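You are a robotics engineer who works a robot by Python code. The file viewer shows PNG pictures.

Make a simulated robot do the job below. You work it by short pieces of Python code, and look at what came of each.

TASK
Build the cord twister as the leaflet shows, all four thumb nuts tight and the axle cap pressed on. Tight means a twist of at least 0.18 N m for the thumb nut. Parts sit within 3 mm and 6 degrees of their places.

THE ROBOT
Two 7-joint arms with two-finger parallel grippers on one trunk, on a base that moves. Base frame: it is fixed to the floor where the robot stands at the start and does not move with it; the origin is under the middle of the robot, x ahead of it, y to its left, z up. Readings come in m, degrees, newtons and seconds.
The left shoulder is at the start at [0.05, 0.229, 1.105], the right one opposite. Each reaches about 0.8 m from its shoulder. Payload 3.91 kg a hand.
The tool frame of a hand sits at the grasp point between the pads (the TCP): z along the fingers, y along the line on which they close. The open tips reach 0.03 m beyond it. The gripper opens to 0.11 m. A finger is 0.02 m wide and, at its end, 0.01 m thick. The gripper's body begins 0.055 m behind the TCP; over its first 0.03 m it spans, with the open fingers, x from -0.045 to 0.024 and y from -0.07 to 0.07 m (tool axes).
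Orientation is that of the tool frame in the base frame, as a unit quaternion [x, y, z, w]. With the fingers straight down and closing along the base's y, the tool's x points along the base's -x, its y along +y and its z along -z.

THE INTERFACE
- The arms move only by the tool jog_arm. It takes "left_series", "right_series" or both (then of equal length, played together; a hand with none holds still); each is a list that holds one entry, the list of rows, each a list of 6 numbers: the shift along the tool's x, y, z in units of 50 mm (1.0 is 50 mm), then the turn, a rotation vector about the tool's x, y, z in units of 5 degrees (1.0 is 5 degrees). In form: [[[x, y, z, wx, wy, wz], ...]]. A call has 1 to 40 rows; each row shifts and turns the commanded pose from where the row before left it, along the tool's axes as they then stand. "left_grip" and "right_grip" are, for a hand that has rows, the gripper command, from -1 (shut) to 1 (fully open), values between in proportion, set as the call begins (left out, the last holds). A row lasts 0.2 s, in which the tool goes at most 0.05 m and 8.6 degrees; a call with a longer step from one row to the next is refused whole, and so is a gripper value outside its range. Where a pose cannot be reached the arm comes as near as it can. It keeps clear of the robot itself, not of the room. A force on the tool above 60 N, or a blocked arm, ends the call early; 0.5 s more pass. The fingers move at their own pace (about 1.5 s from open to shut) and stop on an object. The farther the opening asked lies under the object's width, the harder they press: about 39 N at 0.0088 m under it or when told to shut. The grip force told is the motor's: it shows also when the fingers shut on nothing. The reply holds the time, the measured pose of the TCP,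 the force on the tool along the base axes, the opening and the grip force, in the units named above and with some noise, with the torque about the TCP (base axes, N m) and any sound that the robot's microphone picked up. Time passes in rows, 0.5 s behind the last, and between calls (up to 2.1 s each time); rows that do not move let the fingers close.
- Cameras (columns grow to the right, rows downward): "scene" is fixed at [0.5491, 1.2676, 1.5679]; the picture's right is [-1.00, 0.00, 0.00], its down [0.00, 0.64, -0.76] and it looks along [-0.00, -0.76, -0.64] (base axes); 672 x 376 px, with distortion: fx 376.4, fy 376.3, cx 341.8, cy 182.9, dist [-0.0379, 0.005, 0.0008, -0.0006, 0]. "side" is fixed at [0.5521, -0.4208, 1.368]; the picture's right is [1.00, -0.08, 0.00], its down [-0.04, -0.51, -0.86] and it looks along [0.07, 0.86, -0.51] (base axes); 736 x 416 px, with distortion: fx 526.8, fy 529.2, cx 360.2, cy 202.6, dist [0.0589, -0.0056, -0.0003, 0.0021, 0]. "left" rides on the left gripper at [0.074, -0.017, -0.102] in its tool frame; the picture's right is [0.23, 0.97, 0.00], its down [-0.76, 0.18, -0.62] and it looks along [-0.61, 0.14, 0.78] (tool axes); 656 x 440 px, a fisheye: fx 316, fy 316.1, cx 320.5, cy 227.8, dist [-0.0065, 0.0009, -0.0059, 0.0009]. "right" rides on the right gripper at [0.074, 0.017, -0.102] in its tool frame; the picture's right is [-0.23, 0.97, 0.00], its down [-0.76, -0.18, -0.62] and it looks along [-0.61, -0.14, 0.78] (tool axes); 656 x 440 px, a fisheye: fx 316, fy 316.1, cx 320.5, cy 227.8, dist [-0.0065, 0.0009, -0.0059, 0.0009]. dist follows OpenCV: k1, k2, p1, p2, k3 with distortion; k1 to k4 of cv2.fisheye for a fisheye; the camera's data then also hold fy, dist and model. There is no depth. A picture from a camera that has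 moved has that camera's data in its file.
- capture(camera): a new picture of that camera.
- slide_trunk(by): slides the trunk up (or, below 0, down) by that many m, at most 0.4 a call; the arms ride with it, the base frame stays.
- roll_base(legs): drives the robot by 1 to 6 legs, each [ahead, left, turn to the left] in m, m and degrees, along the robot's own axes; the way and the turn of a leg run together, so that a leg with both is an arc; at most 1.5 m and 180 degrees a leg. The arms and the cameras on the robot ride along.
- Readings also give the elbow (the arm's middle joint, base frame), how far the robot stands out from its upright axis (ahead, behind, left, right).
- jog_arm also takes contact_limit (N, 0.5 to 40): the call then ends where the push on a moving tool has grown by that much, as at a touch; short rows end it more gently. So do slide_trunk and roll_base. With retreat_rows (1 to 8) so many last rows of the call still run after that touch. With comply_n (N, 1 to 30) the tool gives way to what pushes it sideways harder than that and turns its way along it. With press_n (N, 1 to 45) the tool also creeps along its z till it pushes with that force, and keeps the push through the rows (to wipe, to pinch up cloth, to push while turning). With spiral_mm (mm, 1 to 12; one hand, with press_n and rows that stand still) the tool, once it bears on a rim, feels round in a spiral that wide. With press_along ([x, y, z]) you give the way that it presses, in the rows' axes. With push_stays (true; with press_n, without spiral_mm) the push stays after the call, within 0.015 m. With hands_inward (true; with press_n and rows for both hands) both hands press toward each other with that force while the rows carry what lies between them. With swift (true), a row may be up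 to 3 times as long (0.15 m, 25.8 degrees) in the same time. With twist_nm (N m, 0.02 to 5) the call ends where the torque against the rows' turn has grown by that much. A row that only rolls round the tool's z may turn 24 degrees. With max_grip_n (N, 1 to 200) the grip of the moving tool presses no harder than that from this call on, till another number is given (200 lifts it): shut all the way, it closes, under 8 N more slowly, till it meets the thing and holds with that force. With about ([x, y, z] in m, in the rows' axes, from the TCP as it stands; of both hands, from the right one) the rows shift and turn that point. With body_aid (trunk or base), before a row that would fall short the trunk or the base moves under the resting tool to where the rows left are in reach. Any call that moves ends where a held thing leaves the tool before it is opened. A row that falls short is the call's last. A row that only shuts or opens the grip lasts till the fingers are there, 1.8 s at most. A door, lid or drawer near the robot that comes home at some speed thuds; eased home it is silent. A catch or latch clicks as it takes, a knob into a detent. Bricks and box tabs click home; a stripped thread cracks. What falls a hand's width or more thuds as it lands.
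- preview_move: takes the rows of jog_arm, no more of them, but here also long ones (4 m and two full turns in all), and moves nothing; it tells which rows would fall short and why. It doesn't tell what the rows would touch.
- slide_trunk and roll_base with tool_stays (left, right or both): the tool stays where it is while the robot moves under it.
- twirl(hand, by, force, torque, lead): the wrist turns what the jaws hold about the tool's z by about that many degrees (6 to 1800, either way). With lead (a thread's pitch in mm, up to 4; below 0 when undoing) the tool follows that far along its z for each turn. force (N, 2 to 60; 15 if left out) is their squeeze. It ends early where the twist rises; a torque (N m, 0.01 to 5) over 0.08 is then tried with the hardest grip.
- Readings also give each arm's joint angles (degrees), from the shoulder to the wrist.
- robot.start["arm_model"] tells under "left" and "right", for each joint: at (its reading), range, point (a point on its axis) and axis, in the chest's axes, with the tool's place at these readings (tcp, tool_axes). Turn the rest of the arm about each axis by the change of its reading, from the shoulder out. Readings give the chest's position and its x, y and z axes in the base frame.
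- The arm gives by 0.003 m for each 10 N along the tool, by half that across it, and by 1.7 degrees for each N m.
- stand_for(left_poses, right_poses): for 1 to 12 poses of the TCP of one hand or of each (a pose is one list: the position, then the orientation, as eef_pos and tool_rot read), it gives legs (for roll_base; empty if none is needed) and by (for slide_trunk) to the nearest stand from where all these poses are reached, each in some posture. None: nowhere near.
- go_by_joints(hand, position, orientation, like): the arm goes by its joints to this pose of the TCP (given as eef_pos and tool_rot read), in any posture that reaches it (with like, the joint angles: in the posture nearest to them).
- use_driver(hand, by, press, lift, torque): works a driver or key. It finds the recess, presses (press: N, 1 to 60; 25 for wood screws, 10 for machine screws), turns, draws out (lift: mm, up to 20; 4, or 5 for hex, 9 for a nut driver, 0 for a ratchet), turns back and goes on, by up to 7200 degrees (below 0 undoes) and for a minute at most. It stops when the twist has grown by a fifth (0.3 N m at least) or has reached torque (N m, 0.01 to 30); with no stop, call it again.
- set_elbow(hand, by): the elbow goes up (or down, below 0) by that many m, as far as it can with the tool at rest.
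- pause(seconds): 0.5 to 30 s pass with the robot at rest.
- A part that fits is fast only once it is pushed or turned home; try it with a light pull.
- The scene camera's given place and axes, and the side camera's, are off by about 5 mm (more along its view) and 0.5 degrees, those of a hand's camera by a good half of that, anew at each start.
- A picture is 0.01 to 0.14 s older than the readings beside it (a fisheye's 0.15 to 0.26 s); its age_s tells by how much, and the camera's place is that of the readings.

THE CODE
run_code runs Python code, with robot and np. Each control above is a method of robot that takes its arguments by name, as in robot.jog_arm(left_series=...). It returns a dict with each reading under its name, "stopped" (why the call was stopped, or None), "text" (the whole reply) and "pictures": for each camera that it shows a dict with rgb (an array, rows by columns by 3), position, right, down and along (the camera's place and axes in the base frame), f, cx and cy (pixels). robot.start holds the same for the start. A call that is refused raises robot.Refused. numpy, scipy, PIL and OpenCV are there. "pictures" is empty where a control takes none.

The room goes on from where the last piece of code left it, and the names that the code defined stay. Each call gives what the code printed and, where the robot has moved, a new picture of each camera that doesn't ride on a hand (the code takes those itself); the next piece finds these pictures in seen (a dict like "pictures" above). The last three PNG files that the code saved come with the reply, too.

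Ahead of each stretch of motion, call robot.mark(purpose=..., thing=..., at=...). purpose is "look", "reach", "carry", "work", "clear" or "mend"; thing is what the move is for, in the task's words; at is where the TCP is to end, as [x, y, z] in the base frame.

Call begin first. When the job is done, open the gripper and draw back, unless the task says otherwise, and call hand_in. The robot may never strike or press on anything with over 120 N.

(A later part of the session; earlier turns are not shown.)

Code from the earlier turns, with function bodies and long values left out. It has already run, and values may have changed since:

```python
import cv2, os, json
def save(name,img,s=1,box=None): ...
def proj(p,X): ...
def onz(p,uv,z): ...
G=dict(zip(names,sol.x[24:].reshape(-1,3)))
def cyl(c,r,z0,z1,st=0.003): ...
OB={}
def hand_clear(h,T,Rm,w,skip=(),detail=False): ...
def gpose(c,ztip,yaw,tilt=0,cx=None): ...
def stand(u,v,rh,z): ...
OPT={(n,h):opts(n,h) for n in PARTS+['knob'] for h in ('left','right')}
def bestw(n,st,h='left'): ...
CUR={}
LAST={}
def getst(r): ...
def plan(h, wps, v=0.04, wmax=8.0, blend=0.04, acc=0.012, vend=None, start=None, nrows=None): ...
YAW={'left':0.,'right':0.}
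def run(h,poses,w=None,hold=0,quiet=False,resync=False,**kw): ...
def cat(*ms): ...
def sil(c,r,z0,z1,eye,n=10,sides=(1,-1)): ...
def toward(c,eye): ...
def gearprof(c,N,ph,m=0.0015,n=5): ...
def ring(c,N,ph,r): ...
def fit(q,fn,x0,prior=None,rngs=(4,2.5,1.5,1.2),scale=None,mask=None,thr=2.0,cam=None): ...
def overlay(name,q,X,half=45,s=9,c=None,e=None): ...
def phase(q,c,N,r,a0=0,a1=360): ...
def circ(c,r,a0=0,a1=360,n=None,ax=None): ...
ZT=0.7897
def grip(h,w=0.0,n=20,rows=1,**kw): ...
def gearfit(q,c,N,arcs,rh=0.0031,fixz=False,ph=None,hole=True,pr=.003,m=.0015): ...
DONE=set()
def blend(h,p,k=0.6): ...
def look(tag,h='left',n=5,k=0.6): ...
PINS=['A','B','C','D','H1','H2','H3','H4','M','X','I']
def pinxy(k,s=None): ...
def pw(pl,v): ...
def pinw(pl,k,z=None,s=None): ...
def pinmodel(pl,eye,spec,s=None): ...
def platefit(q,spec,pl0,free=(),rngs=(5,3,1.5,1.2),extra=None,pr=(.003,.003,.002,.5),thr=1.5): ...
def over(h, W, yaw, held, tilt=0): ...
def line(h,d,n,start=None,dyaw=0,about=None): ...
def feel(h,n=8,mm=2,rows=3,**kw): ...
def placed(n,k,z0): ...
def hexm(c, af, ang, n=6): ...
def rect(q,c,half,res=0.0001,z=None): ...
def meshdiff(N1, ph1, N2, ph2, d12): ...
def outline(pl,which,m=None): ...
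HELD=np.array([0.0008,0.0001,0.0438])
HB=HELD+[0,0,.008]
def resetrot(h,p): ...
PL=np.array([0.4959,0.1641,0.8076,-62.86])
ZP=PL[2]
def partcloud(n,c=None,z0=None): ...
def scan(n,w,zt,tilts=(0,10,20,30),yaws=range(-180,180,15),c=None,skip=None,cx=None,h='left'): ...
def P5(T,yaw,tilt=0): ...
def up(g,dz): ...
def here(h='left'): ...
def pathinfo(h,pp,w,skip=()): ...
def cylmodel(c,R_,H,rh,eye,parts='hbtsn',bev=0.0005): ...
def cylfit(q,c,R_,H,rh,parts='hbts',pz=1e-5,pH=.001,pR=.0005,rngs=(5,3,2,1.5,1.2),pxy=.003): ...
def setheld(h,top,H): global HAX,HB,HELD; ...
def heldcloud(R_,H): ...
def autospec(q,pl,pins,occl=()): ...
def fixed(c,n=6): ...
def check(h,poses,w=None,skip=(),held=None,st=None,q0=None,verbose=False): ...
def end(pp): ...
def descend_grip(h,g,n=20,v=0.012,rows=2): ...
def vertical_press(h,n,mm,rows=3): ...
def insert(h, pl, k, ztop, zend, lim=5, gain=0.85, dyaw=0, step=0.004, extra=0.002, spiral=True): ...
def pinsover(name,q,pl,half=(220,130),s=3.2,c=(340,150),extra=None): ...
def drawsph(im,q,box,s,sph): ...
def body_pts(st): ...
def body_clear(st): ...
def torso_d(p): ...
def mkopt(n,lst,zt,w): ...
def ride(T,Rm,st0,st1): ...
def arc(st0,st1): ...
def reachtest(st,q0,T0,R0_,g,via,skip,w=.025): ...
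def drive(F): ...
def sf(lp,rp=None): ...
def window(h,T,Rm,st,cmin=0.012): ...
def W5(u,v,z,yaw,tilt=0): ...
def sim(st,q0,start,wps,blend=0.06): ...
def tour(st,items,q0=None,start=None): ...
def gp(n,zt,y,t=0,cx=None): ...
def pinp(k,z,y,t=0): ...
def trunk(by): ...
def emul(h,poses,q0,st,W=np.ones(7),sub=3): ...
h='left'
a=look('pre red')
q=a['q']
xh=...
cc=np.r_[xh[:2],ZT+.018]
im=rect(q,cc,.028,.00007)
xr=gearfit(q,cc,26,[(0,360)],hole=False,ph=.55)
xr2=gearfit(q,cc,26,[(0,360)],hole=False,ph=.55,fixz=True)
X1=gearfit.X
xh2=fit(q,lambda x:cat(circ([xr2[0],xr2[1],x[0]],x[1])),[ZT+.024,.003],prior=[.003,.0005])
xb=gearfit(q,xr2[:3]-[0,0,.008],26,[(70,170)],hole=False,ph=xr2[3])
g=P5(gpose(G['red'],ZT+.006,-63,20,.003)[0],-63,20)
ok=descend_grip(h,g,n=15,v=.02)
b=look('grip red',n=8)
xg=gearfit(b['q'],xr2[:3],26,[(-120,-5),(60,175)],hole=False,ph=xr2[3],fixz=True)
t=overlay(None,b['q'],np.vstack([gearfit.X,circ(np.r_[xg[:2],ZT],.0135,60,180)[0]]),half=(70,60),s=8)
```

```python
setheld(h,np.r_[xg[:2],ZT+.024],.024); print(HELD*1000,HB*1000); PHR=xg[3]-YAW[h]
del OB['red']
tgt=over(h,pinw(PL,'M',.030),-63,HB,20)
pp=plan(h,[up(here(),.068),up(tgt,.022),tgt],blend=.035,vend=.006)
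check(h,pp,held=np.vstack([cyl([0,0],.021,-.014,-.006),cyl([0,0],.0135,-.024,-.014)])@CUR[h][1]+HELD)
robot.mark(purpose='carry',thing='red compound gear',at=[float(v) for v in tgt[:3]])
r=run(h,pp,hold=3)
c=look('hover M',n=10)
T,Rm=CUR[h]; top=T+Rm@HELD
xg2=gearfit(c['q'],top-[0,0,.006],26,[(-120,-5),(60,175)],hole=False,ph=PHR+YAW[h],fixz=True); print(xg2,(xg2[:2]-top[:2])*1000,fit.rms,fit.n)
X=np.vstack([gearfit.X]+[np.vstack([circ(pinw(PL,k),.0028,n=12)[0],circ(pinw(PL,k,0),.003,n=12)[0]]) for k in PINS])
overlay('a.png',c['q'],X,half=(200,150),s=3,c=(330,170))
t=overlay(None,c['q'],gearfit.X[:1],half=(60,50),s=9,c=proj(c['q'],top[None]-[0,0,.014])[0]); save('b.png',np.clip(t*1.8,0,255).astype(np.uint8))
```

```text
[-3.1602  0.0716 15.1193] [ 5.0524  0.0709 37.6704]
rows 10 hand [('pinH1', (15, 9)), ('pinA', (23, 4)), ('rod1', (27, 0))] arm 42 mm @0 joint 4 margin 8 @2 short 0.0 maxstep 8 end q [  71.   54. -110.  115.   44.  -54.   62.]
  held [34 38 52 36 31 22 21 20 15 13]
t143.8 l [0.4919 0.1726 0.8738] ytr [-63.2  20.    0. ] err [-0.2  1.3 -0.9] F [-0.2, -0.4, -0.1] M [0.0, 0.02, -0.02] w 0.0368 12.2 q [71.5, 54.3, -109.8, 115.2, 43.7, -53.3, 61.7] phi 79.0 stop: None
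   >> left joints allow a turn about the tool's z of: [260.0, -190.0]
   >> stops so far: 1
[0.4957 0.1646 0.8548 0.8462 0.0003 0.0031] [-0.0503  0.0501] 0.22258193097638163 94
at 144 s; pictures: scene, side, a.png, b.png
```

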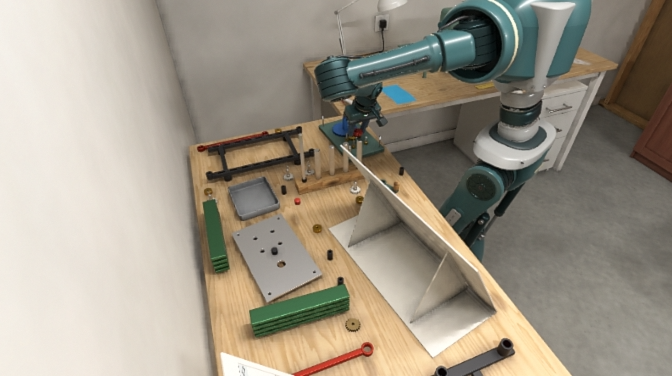

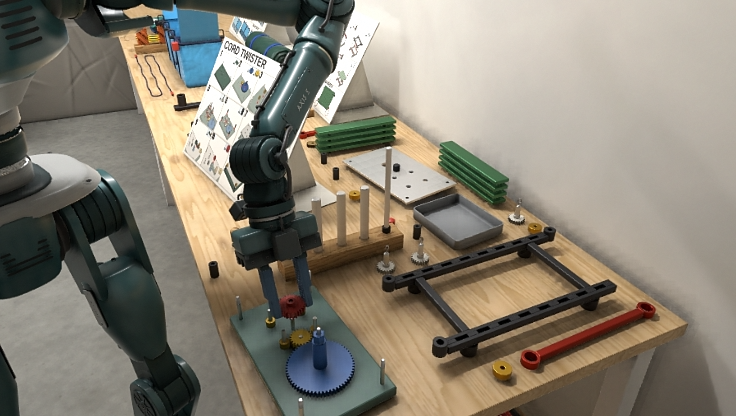

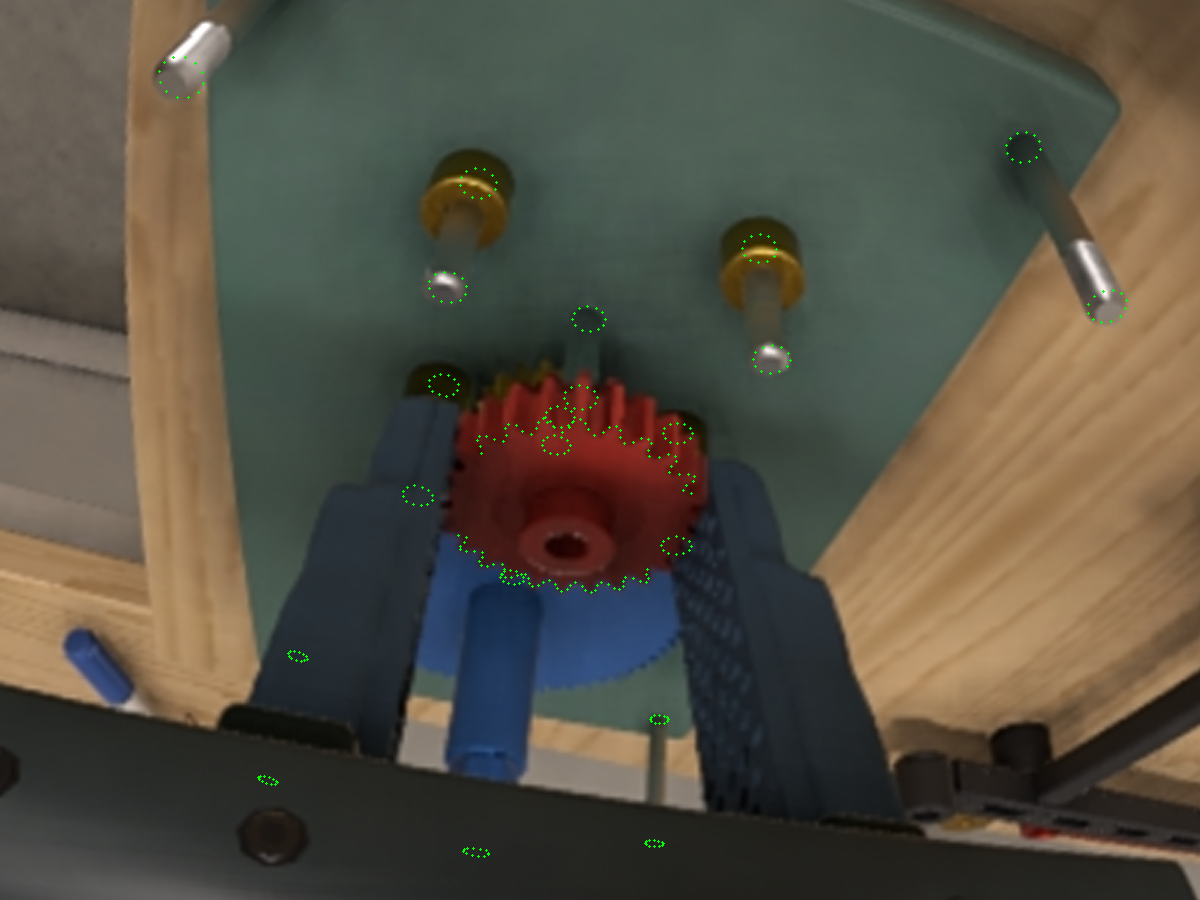

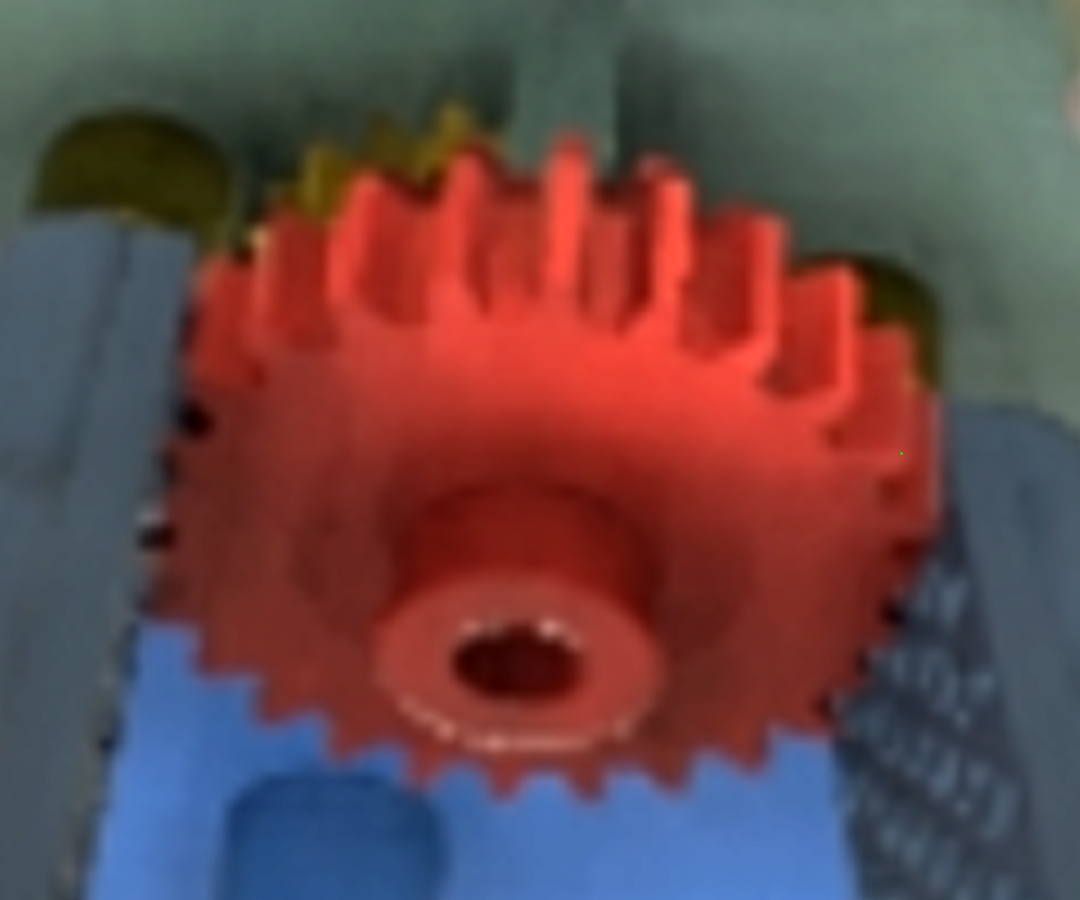

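```python
q=c['q']
def gearpoly(cn,N,ph,m=.0015,tip=.00033):
    rp=N*m/2; P=[]
    for k in np.arange(N)*2*np.pi/N+np.radians(ph):
        hw=lambda d:(0.70*m-d*0.36)/(rp+d); d0,d1=-1.25*m+tip,m-tip
        for d,s in ((d0,-1),(d1,-1),(d1,1),(d0,1)): P.append([cn[0]+(rp+d)*np.cos(k+s*hw(d)),cn[1]+(rp+d)*np.sin(k+s*hw(d)),cn[2]])
    return np.array(P)
def silmask(q,stack,cen,half,s=8):
    m=np.zeros((2*half[1]*s,2*half[0]*s),np.uint8)
    for cn,N,ph,z0,z1 in stack:
        for z in np.linspace(z0,z1,25):
            uv=(proj(q,gearpoly([cn[0],cn[1],z],N,ph))-cen+half)*s; cv2.fillPoly(m,[np.round(uv*16).astype(np.int32)],1,shift=4)
    return m.astype(np.float32)
zt=xg2[2]; cen=proj(q,np.r_[xg2[:2],zt-.008][None]+[[-.456*.019,.89*.019,0]])[0]; half=np.array([20,10]); s=8
M_=np.array([[1/s,0,cen[0]-half[0]],[0,1/s,cen[1]-half[1]]]); im=cv2.warpAffine(q['f32'],M_,(2*half[0]*s,2*half[1]*s),flags=cv2.INTER_CUBIC|cv2.WARP_INVERSE_MAP)
red=(im[...,0]-im[...,1])/(im.sum(2)+1e-3); red=np.clip((red+.06)/.4,0,1)
res_=[]
for ph in np.arange(0,22.5,1.0):
    m=cv2.GaussianBlur(silmask(q,[(xg2,26,xg2[3],zt-.008,zt),(xg2,16,ph,zt-.018,zt-.010)],cen,half),(0,0),6)
    res_.append(((m-red)**2).mean())
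print(np.c_[np.arange(0,22.5,1.0),np.array(res_)*1000].round(2).T)
phb=float(np.arange(0,22.5,1.0)[np.argmin(res_)])
m=silmask(q,[(xg2,26,xg2[3],zt-.008,zt),(xg2,16,phb,zt-.018,zt-.010)],cen,half)
save('a.png',np.vstack([np.clip(im*1.8,0,255).astype(np.uint8),np.dstack([red*255]*3).astype(np.uint8),np.dstack([cv2.GaussianBlur(m,(0,0),6)*255]*3).astype(np.uint8)]),s=2)
print('candidates',sorted([round((xg2[3]+k*360/26)%22.5,1) for k in range(13)]))
pl=platefit(q,{'M':'b','H1':'u','H2':'u','A':'u','B':'bs','C':'s'},PL,rngs=(3,2,1.5,1.2),extra=lambda p_:cat(*[cylmodel(pinw(p_,k,.010),.007,.0102,.003,q['position'],'bs') for k in ('H1','H2')]))
overlay('b.png',q,platefit.X,half=(170,90),s=3.5,c=(345,100))
print((pinw(pl,'M',0)-np.r_[xg2[:2],zt-.018])*1000,'mesh turn',meshdiff(20,-8.4,16,phb,pl[3]+180))
```

```text
[[ 0.    1.    2.    3.    4.    5.    6.    7.    8.    9.   10.   11.   12.   13.   14.   15.   16.   17.   18.   19.   20.   21.   22.  ]
 [64.86 68.43 70.36 70.51 68.67 64.97 59.36 52.24 44.58 37.48 30.87 24.23 19.34 15.77 15.71 17.79 21.62 27.61 34.59 42.37 49.69 56.49 62.44]]
candidates [np.float64(0.8), np.float64(2.6), np.float64(4.3), np.float64(6.0), np.float64(7.8), np.float64(9.5), np.float64(11.2), np.float64(13.0), np.float64(14.7), np.float64(16.4), np.float64(18.2), np.float64(19.9), np.float64(21.6)]
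plate [0.4953 0.1641 0.8084] -62.87 {} sd [0.04 0.04 0.1 ] 0.03 rms 0.26 134
[ -0.4109  -0.5771 -28.4842] mesh turn 1.2844699370068469
at 144 s; pictures: a.png, b.png
```

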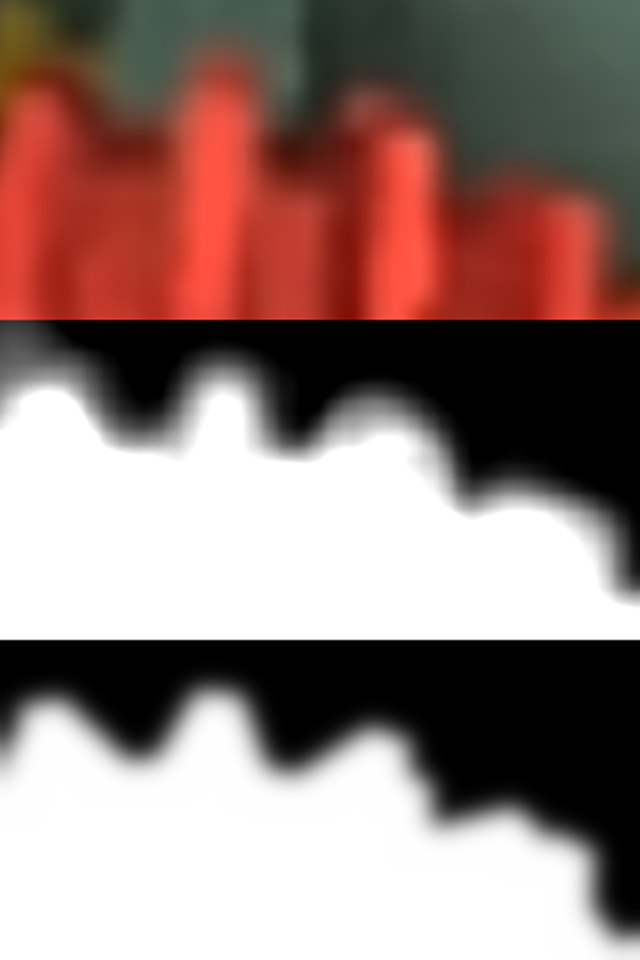

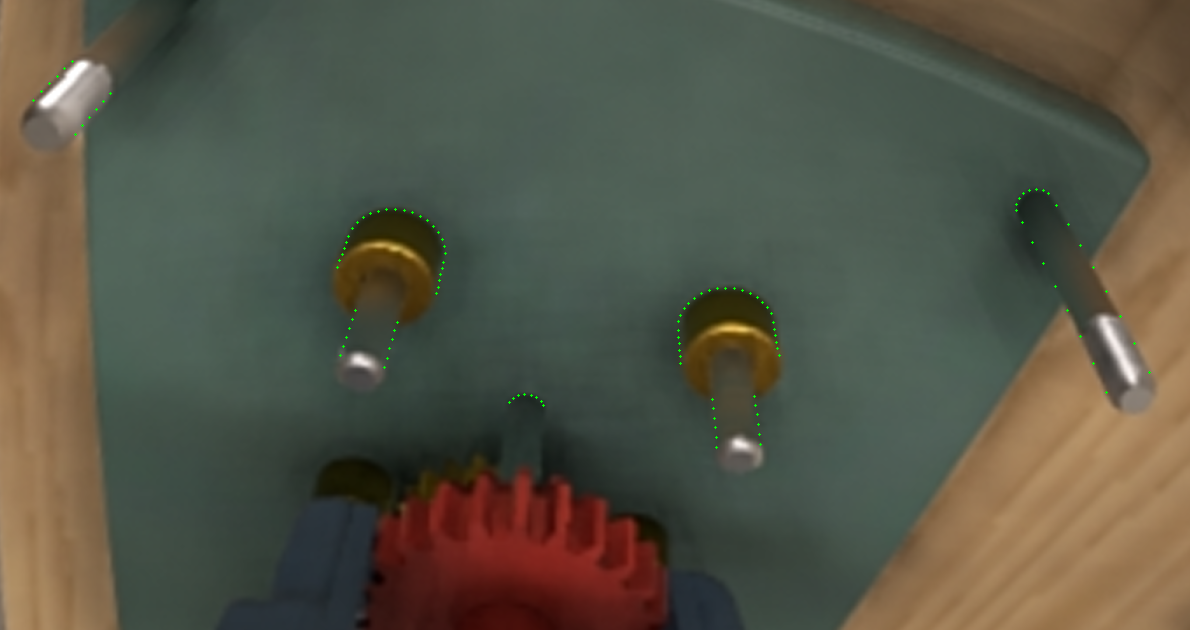

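```python
robot.mark(purpose='carry',thing='red compound gear',at=[float(v) for v in over(h,pinw(pl,'M',0),-61,HB,20)[:3]])
left=insert(h,pl,'M',.022,0,lim=4,dyaw=1.8,extra=.001,gain=1.0)
d=look('seated M')
T,Rm=CUR[h]; top=T+Rm@HELD; print('top over plate',(top[2]-pl[2])*1000)
xg3=gearfit(d['q'],top-[0,0,.006],26,[(-120,-5),(60,175)],hole=False,ph=PHR+YAW[h],fixz=True); print(xg3,(xg3[:2]-top[:2])*1000,fit.rms,fit.n)
X=np.vstack([gearfit.X]+[circ(pinw(pl,k),.0028,n=12)[0] for k in PINS])
overlay('a.png',d['q'],X,half=(130,100),s=4.5,c=(330,170))
```

```text
offset [ -0.44  -0.52 -28.48] gap 6.5
t146.0 l [0.4932 0.1697 0.8449] ytr [-61.3  20.2  -0.2] err [ 1.8 -1.5  0.4] F [0.6, -2.5, 0.3] M [-0.06, 0.02, -0.01] w 0.0368 12.2 q [67.2, 52.0, -109.5, 111.1, 39.6, -51.4, 65.0] phi 79.0 stop: None
   >> left joints allow a turn about the tool's z of: [260.0, -190.0]
   >> stops so far: 1
bottom now at -1.0 mm
top over plate 23.066074112890856
[0.4962 0.1631 0.8254 2.7445 0.0003 0.0031] [ 0.0565 -0.0619] 0.2577921044661114 99
at 146 s; pictures: scene, side, a.png
```

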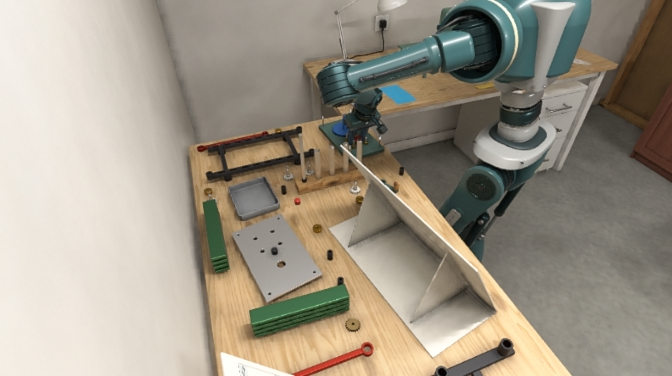

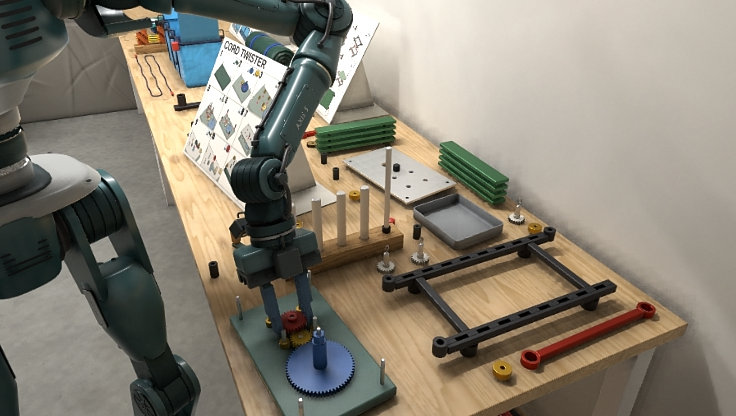

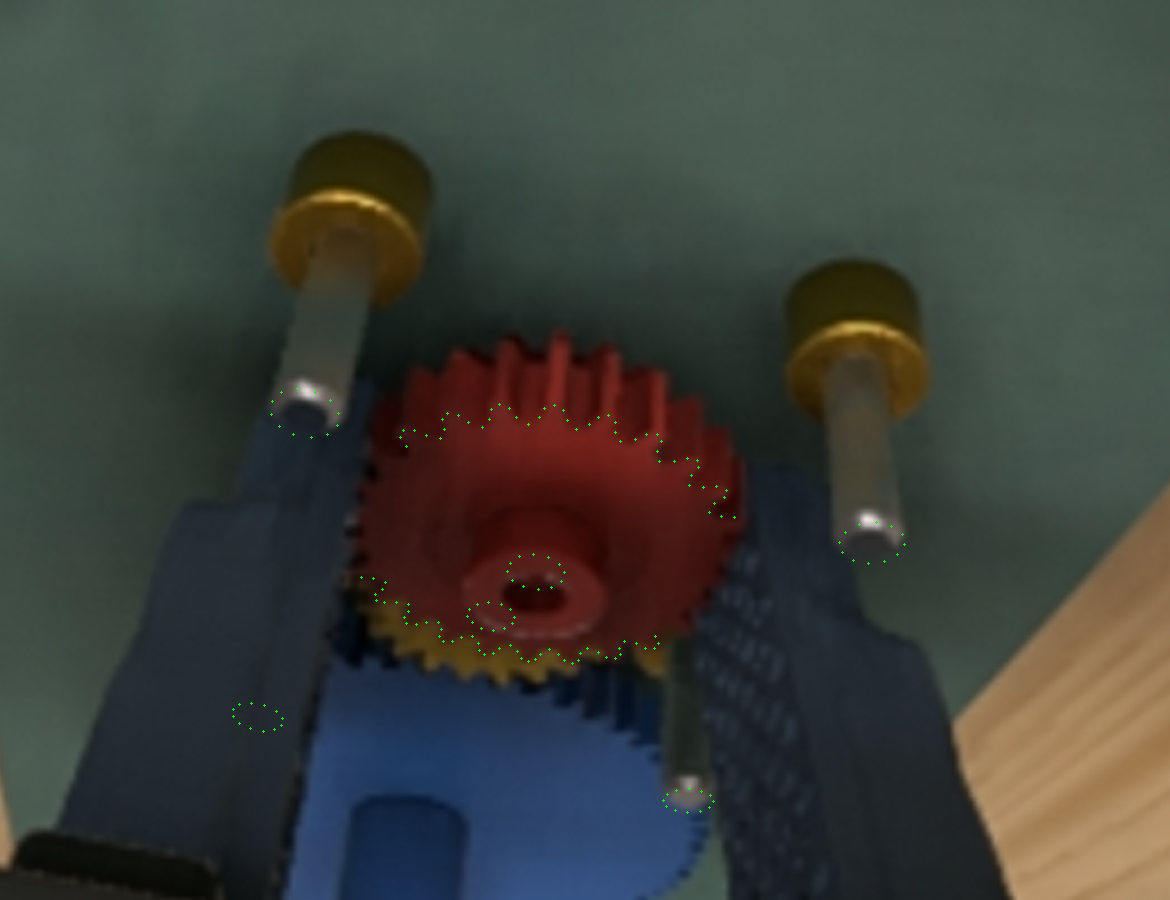

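```python
pl2=platefit(d['q'],{'H1':'u','H2':'u','H3':'u'},pl,rngs=(2,1.5,1.2),extra=lambda p_:cat(*[cylmodel(pinw(p_,k,.010),.007,.0102,.003,d['q']['position'],'bs') for k in ('H1','H2')]))
print('rim top over plate',(xg3[2]-pl2[2])*1000,(xg3[:2]-pl2[:2])*1000)
OB['red']=np.vstack([cyl(pinw(PL,'M'),.021,ZP,ZP+.018),cyl(pinw(PL,'M'),.007,ZP,ZP+.024)]); DONE.add('red')
for n in ('g1','g2','g3','g4'): scan(n,.024,ZT+.012,tilts=(0,10,20,30),yaws=range(-120,151,15))
```

```text
plate [0.4953 0.1638 0.8075] -62.98 {} sd [0.06 0.07 0.13] 0.07 rms 0.33 92
rim top over plate 17.881212975599638 [ 0.9245 -0.6611]
g1        -120 -105  -90  -75  -60  -45  -30  -15    0   15   30   45   60   75   90  105  120  135  150
  tilt  0    3   -3   -5    3   11    8    9    9    0    2    3    0    1    1    1    2    2    2    2
  tilt 10   16   -3  -16   -6   16   20   15   12   11    3    0    0   -7   -3    3    7    2   -4  -13
  tilt 20    8    0  -10  -14    6   15   15   13   13    8   -2   -8   -7  -14  -12   -7   -9   -9  -14
  tilt 30   -7  -31  -34  -13   -7    0    4   14   13    8   -2  -15  -14  -15  -15  -15  -15  -15  -15
g2        -120 -105  -90  -75  -60  -45  -30  -15    0   15   30   45   60   75   90  105  120  135  150
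  tilt  0   -7  -12    0    3    2    2    2    5    0    0    2    0    0   12    6    8   10    8    6
  tilt 10   -6  -11   -8   -5    0   -4   -8  -13   -6    0    2    4   13   16   19   23   23   19   15
  tilt 20  -19  -28  -28  -20  -11   -9  -14  -17   -6   -4    5   13   13   15   18   23   22   18   14
  tilt 30  -15  -26  -26  -16  -15  -15  -15  -15  -13   -5    8   13   13   15   18   23   22   17   14
g3        -120 -105  -90  -75  -60  -45  -30  -15    0   15   30   45   60   75   90  105  120  135  150
  tilt  0   13   10   17   -1  -12  -11    3    3   15   12   11   14   13   10   17   19   19   23   21
  tilt 10   12    6    0   -2  -11   -6  -12   -4    2    3   11   15   15   19   23   28   30   28   26
  tilt 20   11    6   -4  -10  -23  -28  -26  -16   -9    3   11   16   17   18   22   27   30   27   24
  tilt 30    9    6   -4  -15  -21  -26  -26  -15   -9   -2   12   19   17   18   21   26   26   22   19
g4        -120 -105  -90  -75  -60  -45  -30  -15    0   15   30   45   60   75   90  105  120  135  150
  tilt  0  -30  -11   -5   -3   -3   -6   -4    1    1    1    1    1    0   -4   -5   -3   -3  -22  -41
  tilt 10  -50  -26  -13   -5   -1    0    6   12   10   12   13   11   12    5    0   -1   -6  -32  -56
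  tilt 20  -67  -41  -24   -7    1    6   14   12   10   12   13   12   13   13    6    0   -9  -41  -70
  tilt 30  -81  -61  -37  -10    3    9    7    9   12   12   13   12   13   16   11    2  -14  -48  -81
at 146 s; pictures: none, as the robot has not moved
```

```python
mkopt('g1',[(-60,10),(-45,10),(-30,10),(-15,10),(-60,0),(-30,0),(-15,0),(0,10),(-45,20),(-15,20)],.012,.024)
mkopt('g2',[(60,10),(75,10),(75,0),(45,20),(60,20),(90,10),(105,10)],.012,.024)
mkopt('g3',[(0,0),(15,0),(30,0),(45,0),(45,10),(60,10),(30,10),(45,20)],.012,.024)
mkopt('g4',[(-30,20),(-15,20),(0,20),(15,20),(30,20),(-15,30),(0,30),(15,30),(0,10),(30,30)],.012,.024)
for n in ('sp1','sp2','sp3','sp4','nut1','nut2','nut3','nut4','knob','cap','crank'): print(n,[(a_,b_) for a_,b_,_,_ in OPT.get((n,'left'),[])])
for k in ('H1','H2','H3','H4','A','B','C','D'):
    OPT[k,'left']=[(y,t,*gpose(pinw(PL,k),ZP+.02,y,t)) for y,t in [(-30,0),(0,0),(-60,0),(-30,15)]]
names=[n for n in ('g1','g2','g3','g4','sp1','sp2','sp3','sp4','knob','nut1','nut2','nut3','nut4','crank','cap','H1','H3','A','B','C','D') if (n,'left') in OPT and OPT[n,'left']]
print('%22s'%'',' '.join('%5s'%n for n in names))
for z in (1.259,1.23,1.204):
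  for v,rh in [(.275,-67),(.24,-67),(.20,-67),(.16,-67),(.12,-67),(.20,-50),(.12,-50),(.05,-40)]:
    s_=stand(.172,v,rh,z); print('z%.3f v%.3f rh%d c%3d'%(z,v,rh,body_clear(s_)*1000),' '.join('%5d'%bestw(n,s_)[0] for n in names))
```

```text
g1 [(-60, 10), (-45, 10), (-30, 10), (-15, 10), (-60, 0), (-30, 0), (-15, 0), (0, 10), (-45, 20), (-15, 20)]
g2 [(60, 10), (75, 10), (75, 0), (45, 20), (60, 20), (90, 10), (105, 10)]
g3 [(0, 0), (15, 0), (30, 0), (45, 0), (45, 10), (60, 10), (30, 10), (45, 20)]
g4 [(-30, 20), (-15, 20), (0, 20), (15, 20), (30, 20), (-15, 30), (0, 30), (15, 30), (0, 10), (30, 30)]
sp1 [(np.int64(-75), 0)]
sp2 [(np.int64(15), 0)]
sp3 [(111, 0), (120, 15), (150, 15), (180, 15), (210, 15)]
sp4 [(111, 0), (120, 15), (150, 15), (180, 15), (210, 15)]
nut1 [(np.int64(-75), 0)]
nut2 [(0, 0), (90, 15), (120, 15), (150, 15), (180, 15), (210, 15)]
nut3 [(-25, 15), (20, 15), (65, 15), (-40, 25), (20, 25), (65, 25), (20, 35)]
nut4 [(np.int64(-90), 0)]
knob [(np.int64(-90), 0)]
cap [(np.int64(-120), 0)]
crank [(np.int64(-45), 0)]
                          g1    g2    g3    g4   sp1   sp2   sp3   sp4  knob  nut1  nut2  nut3  nut4 crank   cap    H1    H3     A     B     C     D
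z1.259 v0.275 rh-67 c 62    12    44    48     0    24    40    28    44     8     4     4     0     0    24    24    76    96    68    40   112   116
z1.259 v0.240 rh-67 c 62     4    44    48     0    24    40    28    40     4     4     8     0     0    16    16    60    88    52    40   104   116
z1.259 v0.200 rh-67 c 62    12    40    44     0    28    28    32    32     4    12    12     0     0     8     8    52    80    48    36   100   116
z1.259 v0.160 rh-67 c 62    20    36    32    76    20    12    32     8     4    20    16     0     0     0     8    48    68    44    28    92    96
z1.259 v0.120 rh-67 c 62    24    24    20    76     0     4    20     0     0    28    24    84    96     4    16    44    48    40    12    80    92
z1.259 v0.200 rh-50 c 73    32    64    60     0    32    40    16    12    56    16    20     0     0    40    20   112   112   104    64   116   116
z1.259 v0.120 rh-50 c 73     8    72    72     0    28    44     8    16    56     4    16     0     0    16    20    84   100    76    64   112   116
z1.259 v0.050 rh-40 c 70    12    80    80     0    20    52     4     0     0     0     0     0     0    12    24    80   100    68    64   116   116
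z1.230 v0.275 rh-67 c 62     8    40    40     0    20    32    48    56     4     8    12     0     0    20    12    56    84    56    36   108   116
z1.230 v0.240 rh-67 c 62    16    36    36     0     0    28    48    56    12    16    28     0     0    12     8    48    68    48    32   104   116
z1.230 v0.200 rh-67 c 62    24    32    36    88     0    16    48    52    20    28    32     0     0     4     8    44    56    44    28    96    96
z1.230 v0.160 rh-67 c 62    40    32    28    76     0     4    48    44    20    40    36    64   100     8    20    44    52    40    24    88    88
z1.230 v0.120 rh-67 c 62    64    12     8    64     0    12    44     8     4    64    36    64    92    12    28    40    48     0     4    80    84
z1.230 v0.200 rh-50 c 71    28    40    44     0    16    36     4    16    44    12    16     0     0    28    16    80   112    64    44   120   120
z1.230 v0.120 rh-50 c 71    20    40    40     0     0    32     8    16    40    12     4     0     0     8    12    64    96    52    36   100   100
z1.230 v0.050 rh-40 c 51    16    76    72     0     0    40     0     0     0    12     0     0     0     4    12    84    96    72    60    96   104
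z1.204 v0.275 rh-67 c 65    20    32    32     0     0    24    40    52    24    16    28     0     0    16     4    48    60    48    28   104   120
z1.204 v0.240 rh-67 c 65    28    28    28    40     0    20    44    56    44    28    28     0     0     4     0    48    56    48    28    96    92
z1.204 v0.200 rh-67 c 65    44    24    24    60     0    12    44    48    48    48    28    52     0     0    12    44    52    44    24    88    88
z1.204 v0.160 rh-67 c 65    64    20    20    80     0     8    44    44    52    68    32    56   100     0    16    40    48     0    20    76    80
z1.204 v0.120 rh-67 c 65    64    16    12    72     0    28    40    32    52    60    32    80    88     0    28    32    44     0     0    76    80
z1.204 v0.200 rh-50 c 74    24    36    36     0     0    28     8    20    28     8     4     0     0    16     8    64    88    52    36   120   120
z1.204 v0.120 rh-50 c 74    32    28    32    92     0    24    12    16    28    24     0     0     0     0     0    44    64    44    28    88    92
z1.204 v0.050 rh-40 c 36    32    72    72     0     0    28     0     0    16    20     0     0     0     4     4    80    88    72    64    88    88
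at 146 s; pictures: none, as the robot has not moved
```

```python
st=getst(LAST)
for y,t in [(75,10),(60,10),(75,0)]:
    g=gp('g2',.012,y,t,.001)
    pp=plan(h,[up(here(),.075),up(g,.085),up(g,.045)],blend=.04,vend=.008); qq=check(h,pp,w=.03,skip=('red',))
    p2=plan(h,[g],start=end(pp)); qq=check(h,p2,w=.024,skip=('g2',),q0=qq)
    for k,y2 in [('H3',45),('H3',15),('H2',30)]:
        m=P5(gpose(pinw(PL,k),ZP+.022,y2,t,.001)[0],y2,t)
        p3=plan(h,[up(g,.09),up(m,.06),m],start=end(p2)); print('   ',k,y2,end=' '); check(h,p3,w=.012,skip=('g2','pin'+k),q0=qq)
```

```text
rows 23 hand [('pinH2', (8, 0)), ('pinH4', (12, 1)), ('g2', (13, 22)), ('rod4', (35, 19))] arm 65 mm @0 joint 7 margin 21 @21 short 0.0 maxstep 6 end q [ 66.  65. -94.  90.  74. -73. 151.]
rows 4 hand [('block', (17, 3)), ('rod3', (24, 0))] arm 44 mm @3 joint 7 margin 21 @0 short 0.0 maxstep 2 end q [ 62.  61. -95.  84.  72. -68. 150.]
    H3 45 rows 12 hand [('red', (4, 11)), ('block', (20, 0)), ('rod4', (21, 1)), ('rod3', (29, 2))] arm 47 mm @0 joint 7 margin 20 @6 short 0.0 maxstep 5 end q [ 67.  39. -97.  92.  65. -79. 150.]
    H3 15 rows 14 hand [('red', (4, 13)), ('block', (20, 0)), ('rod4', (21, 1)), ('rod3', (30, 2))] arm 48 mm @0 joint 7 margin 21 @2 short 0.0 maxstep 5 end q [ 68.  42. -99.  97.  60. -74. 124.]
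    H2 30 rows 12 hand [('red', (4, 11)), ('block', (20, 0)), ('rod4', (21, 1)), ('rod3', (31, 2))] arm 48 mm @0 joint 7 margin 21 @2 short 0.0 maxstep 6 end q [ 66.  47. -99. 105.  59. -77. 142.]
rows 21 hand [('pinH2', (8, 0)), ('pinH4', (12, 1)), ('g2', (13, 20)), ('rod4', (27, 18))] arm 65 mm @0 joint 4 margin 24 @4 short 0.0 maxstep 6 end q [ 67.  66. -96.  93.  71. -71. 138.]
rows 4 hand [('rod4', (14, 1))] arm 45 mm @3 joint 7 margin 34 @1 short 0.0 maxstep 2 end q [ 63.  62. -98.  87.  70. -65. 138.]
    H3 45 rows 12 hand [('red', (4, 11)), ('rod4', (14, 0)), ('blue', (48, 8)), ('pinB', (58, 6))] arm 49 mm @0 joint 7 margin 22 @8 short 0.0 maxstep 6 end q [ 67.  39. -97.  92.  65. -78. 150.]
    H3 15 rows 12 hand [('red', (4, 11)), ('rod4', (14, 0)), ('blue', (50, 8)), ('pinB', (58, 6))] arm 49 mm @0 joint 7 margin 34 @1 short 0.1 maxstep 5 end q [  68.   42. -100.   97.   61.  -74.  124.]
    H2 30 rows 11 hand [('red', (4, 10)), ('rod4', (14, 0)), ('pinB', (39, 7)), ('rod3', (51, 4))] arm 49 mm @0 joint 7 margin 30 @8 short 0.0 maxstep 6 end q [  66.   47. -100.  105.   59.  -77.  142.]
rows 23 hand [('pinH2', (8, 0)), ('g2', (12, 22)), ('pinH4', (12, 1)), ('rod5', (20, 20))] arm 50 mm @22 joint 4 margin 24 @3 short 0.0 maxstep 6 end q [ 66.  70. -95.  91.  80. -63. 144.]
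rows 4 hand [('rod4', (11, 2))] arm 21 mm @3 joint 7 margin 28 @0 short 0.0 maxstep 2 end q [ 62.  66. -97.  85.  80. -57. 144.]
    H3 45 rows 12 hand [('red', (4, 11)), ('rod4', (11, 0)), ('rod5', (31, 3)), ('blue', (48, 8))] arm 24 mm @0 joint 7 margin 25 @6 short 0.0 maxstep 6 end q [ 67.  45. -97.  93.  71. -69. 144.]
    H3 15 rows 14 hand [('red', (4, 13)), ('rod4', (11, 0)), ('rod5', (19, 2)), ('blue', (48, 10))] arm 24 mm @0 joint 7 margin 27 @2 short 0.0 maxstep 5 end q [ 68.  44. -98.  93.  72. -68. 114.]
    H2 30 rows 12 hand [('red', (4, 11)), ('rod4', (11, 0)), ('rod5', (19, 2)), ('pinB', (35, 8))] arm 24 mm @0 joint 7 margin 27 @2 short 0.0 maxstep 5 end q [ 66.  52. -99. 104.  67. -68. 134.]
at 146 s; pictures: none, as the robot has not moved
```

```python
g=gp('g2',.012,75,10,.001)
pp=plan(h,[up(here(),.075),up(g,.085),up(g,.04)],blend=.04,vend=.008); check(h,pp,w=.048,skip=('red',))
robot.mark(purpose='clear',thing='red compound gear',at=[float(v) for v in CUR[h][0]+[0,0,.07]])
grip(h,.048,n=None)
e=look('released red')
xg4=gearfit(e['q'],np.r_[pl2[:2],pl2[2]+.018],26,[(0,360)],hole=False,ph=2.7); print(xg4,(xg4[:3]-pl2[:3])*1000,fit.rms)
robot.mark(purpose='reach',thing='white hook gear',at=[float(v) for v in g[:3]])
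r=run(h,pp,hold=3)
a=look('pre g2',n=8)
cc=np.r_[G['g2'][:2],ZT+.008]
overlay('a.png',a['q'],np.vstack([circ(cc,.0165)[0],circ(cc+[0,0,.02],.005)[0]]),half=(70,70),s=7,c=proj(a['q'],cc[None]+[0,0,.02])[0])
```

```text
rows 23 hand [('pinH2', (8, 0)), ('pinH4', (12, 1)), ('g2', (19, 22)), ('rod3', (31, 17))] arm 65 mm @0 joint 7 margin 21 @21 short 0.0 maxstep 6 end q [ 65.  65. -94.  90.  73. -73. 151.]
t146.7 l [0.4931 0.1702 0.8446] ytr [-61.2  19.6   0.1] err [ 0.9 -0.1  0.1] F [-0.7, 0.4, -0.4] M [0.0, 0.0, 0.02] w 0.0478 0.0 q [67.4, 51.8, -109.6, 111.0, 40.2, -51.9, 64.7] phi 78.0 stop: None
   >> left joints allow a turn about the tool's z of: [260.0, -190.0]
   >> stops so far: 1
[0.4924 0.1677 0.8294 2.9778 0.0003 0.0031] [-2.8795  3.9275 21.849 ] 0.4076011832583567
t152.0 l [0.6497 0.3151 0.873 ] ytr [74.8 10.2 -0. ] err [-0.5  0.7  0. ] F [-0.2, 0.2, -0.3] M [-0.01, 0.04, -0.01] w 0.0478 0.2 q [65.8, 64.6, -94.6, 89.8, 73.2, -72.5, 150.7] phi 76.0 stop: None
   >> left joints allow a turn about the tool's z of: [320.0, -20.0]
   >> stops so far: 1
at 152 s; pictures: scene, side, a.png
```

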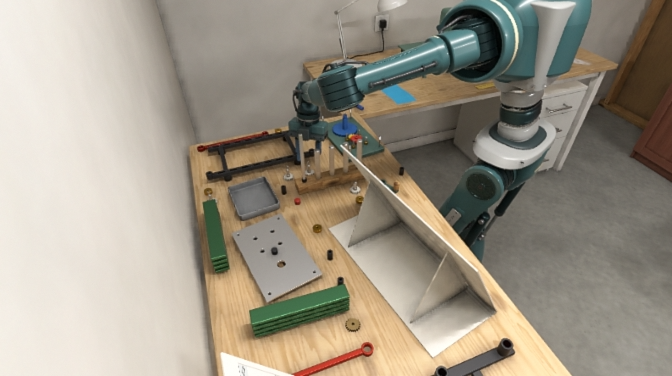

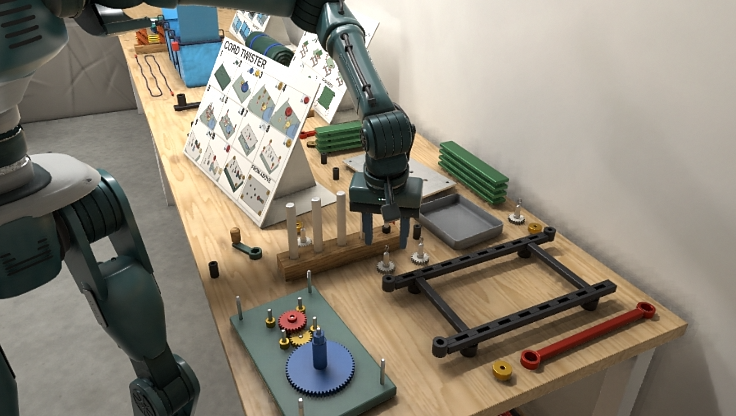

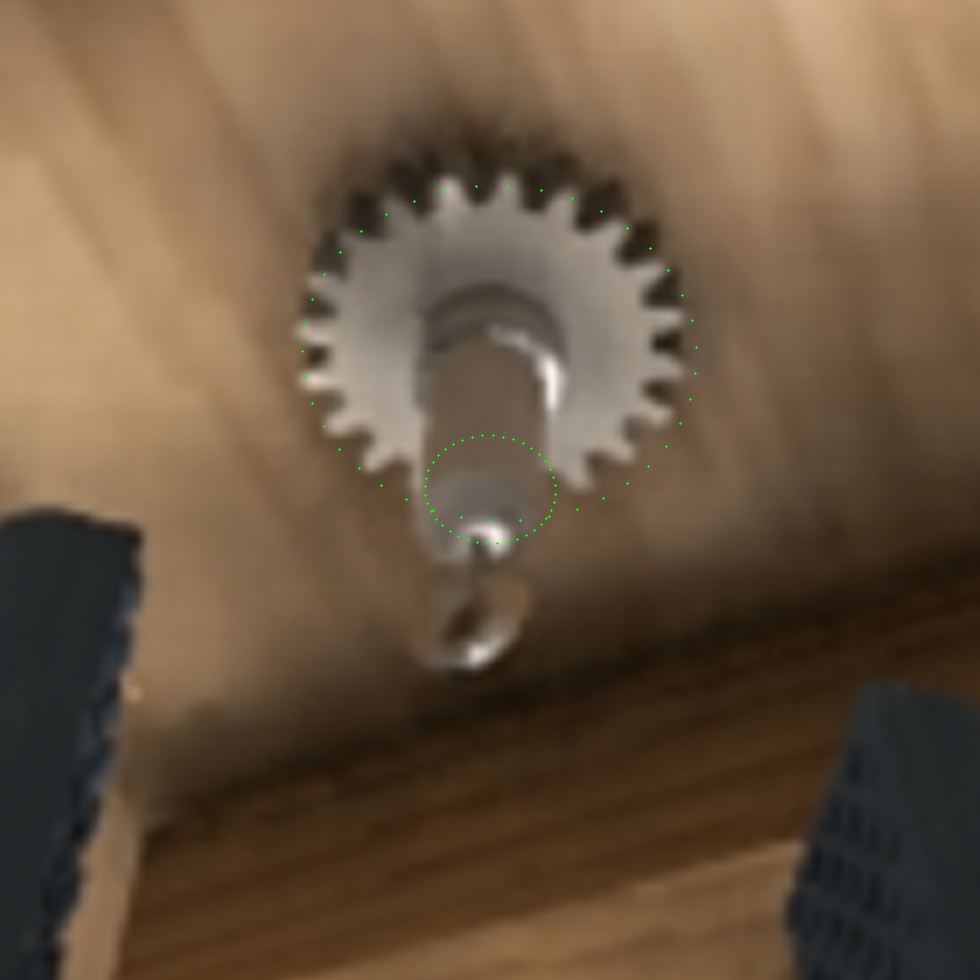

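```python
xg4=gearfit(e['q'],np.r_[xg3[:2],xg3[2]],26,[(-120,-5),(60,175)],hole=False,ph=2.7,fixz=True); print(xg4,(xg4[:3]-pl2[:3])*1000,fit.rms); X0=gearfit.X
xg4=gearfit(e['q'],np.r_[xg3[:2],xg3[2]],26,[(-120,-5),(60,175)],hole=False,ph=2.7); print(xg4,(xg4[:3]-pl2[:3])*1000,fit.rms)
overlay('b.png',e['q'],X0,half=(90,70),s=6)
q=a['q']; an=toward(cc,q['position']); print(an)
c0=onz(q,proj(q,cc[None])[0]+[-1,-1.5],ZT+.008); print(c0)
for N in (18,19,20,21): print(N,np.round(phase(q,c0,N,.015,an-140,an+140),2))
xw=gearfit(q,c0,20,[(an-145,an+145)],hole=False,fixz=True); print(xw,fit.rms,fit.n); X1=gearfit.X
xw2=gearfit(q,xw[:3],20,[(an-145,an+145)],hole=False,ph=xw[3]); print(xw2,xw2[2]-ZT,fit.rms,fit.n)
c0=xw[:3]
X=np.vstack([X1,circ(c0,.006,an-90,an+90)[0],circ(c0+[0,0,.004],.006,an-90,an+90)[0],sil(c0,.005,c0[2]+.004,c0[2]+.024,q['position'])[0],circ(c0+[0,0,.024],.005)[0]]+[(c0+[0,0,z])[None] for z in np.arange(.024,.0441,.002)])
overlay('a.png',q,X,half=(40,50),s=11)
```

```text
[0.4962 0.1617 0.8254 2.7321 0.0003 0.0031] [ 0.9324 -2.061  17.8812] 0.21278107031210083
[0.496  0.162  0.8258 2.7411 0.0003 0.0031] [ 0.6991 -1.7412 18.2142] 0.2055119996719796
-95.2418148333945
[0.6518 0.3175 0.7977]
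18 [-9.31 12.19]
19 [0.63 8.32]
20 [-7.15 34.35]
21 [ 5.71 13.94]
[ 0.652   0.3173  0.7977 -7.426   0.0003  0.0031] 0.10901126680344228 96
[ 0.652   0.3174  0.7976 -7.418   0.0003  0.0031] 0.007904889104040635 0.1043546494408171 97
at 152 s; pictures: b.png, a.png
```

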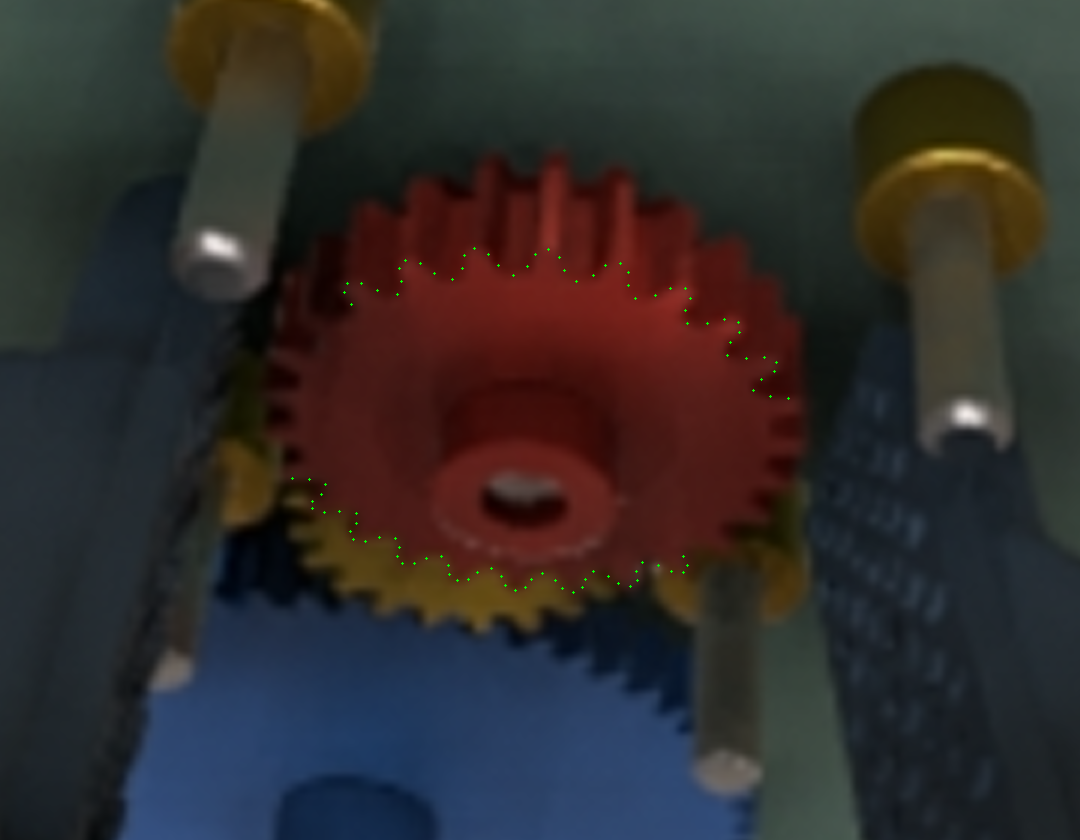

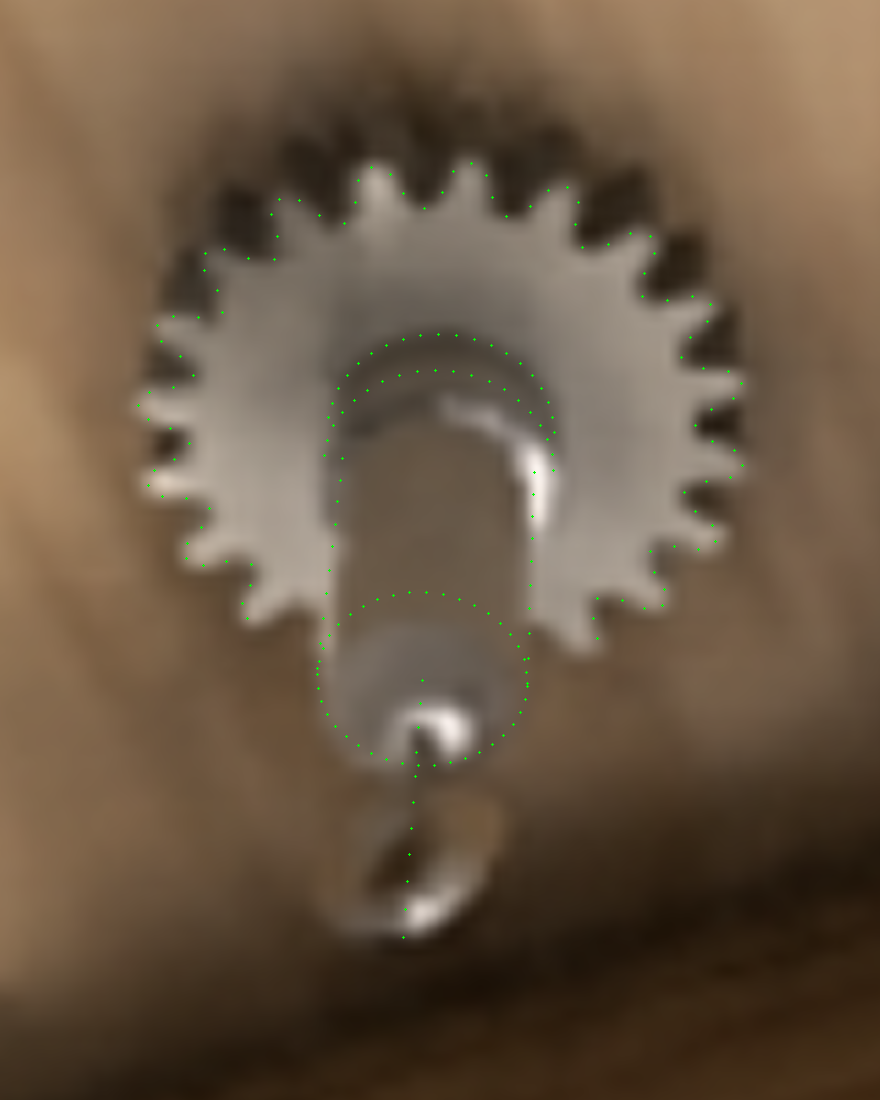

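```python
pl3=platefit(e['q'],{'H1':'u','H2':'u','H3':'u'},pl2,rngs=(3,2,1.5,1.2),extra=lambda p_:cat(*[cylmodel(pinw(p_,k,.010),.007,.0102,.003,e['q']['position'],'bs') for k in ('H1','H2')]))
X0=platefit.X
fn=lambda x:(lambda cn:cat(ring(cn,26,x[1],.021-.00033),gearprof(cn,26,x[1])))(np.r_[pl3[:2],pl3[2]+x[0]])
z_=fit(e['q'],fn,[.018,2.7],prior=[.003,2],rngs=(2,1.5,1.2)); print(z_,fit.rms)
hb=fit(e['q'],lambda x:circ(np.r_[pl3[:2],pl3[2]+x[0]],x[1]),[.024,.0031],prior=[.003,.0003]); print(hb,fit.rms)
cf=[cylfit(e['q'],pinw(pl3,k,.010),.007,.010,.003,parts='bn',pz=.002,pxy=1e-5) for k in ('H1','H2')]; print([(v[2]-pl3[2])*1000 for v in cf])
overlay('b.png',e['q'],np.vstack([X0,circ(np.r_[pl3[:2],pl3[2]+.024],.0031)[0],ring(np.r_[pl3[:2],pl3[2]+.018],26,2.7,.0207)[0],cylfit.X]+[circ(pinw(pl3,k,.0303),.002)[0] for k in ('H1','H2','H3','H4')]),half=(100,85),s=5.5)
```

```text
plate [0.4955 0.1622 0.8086] -62.96 {} sd [0.06 0.07 0.13] 0.07 rms 0.3 91
[0.0176 2.7376] 0.38067352684587136
[0.0239 0.0028] 0.26820288897163735
cyl [0.4626 0.1728 0.8182] R,H,rh [6.89 9.91 3.  ] rms 0.1 26
cyl [0.5061 0.195  0.8182] R,H,rh [7.09 9.85 3.  ] rms 0.17 26
[np.float64(9.616512397709553), np.float64(9.604342855033309)]
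at 152 s; pictures: b.png
```

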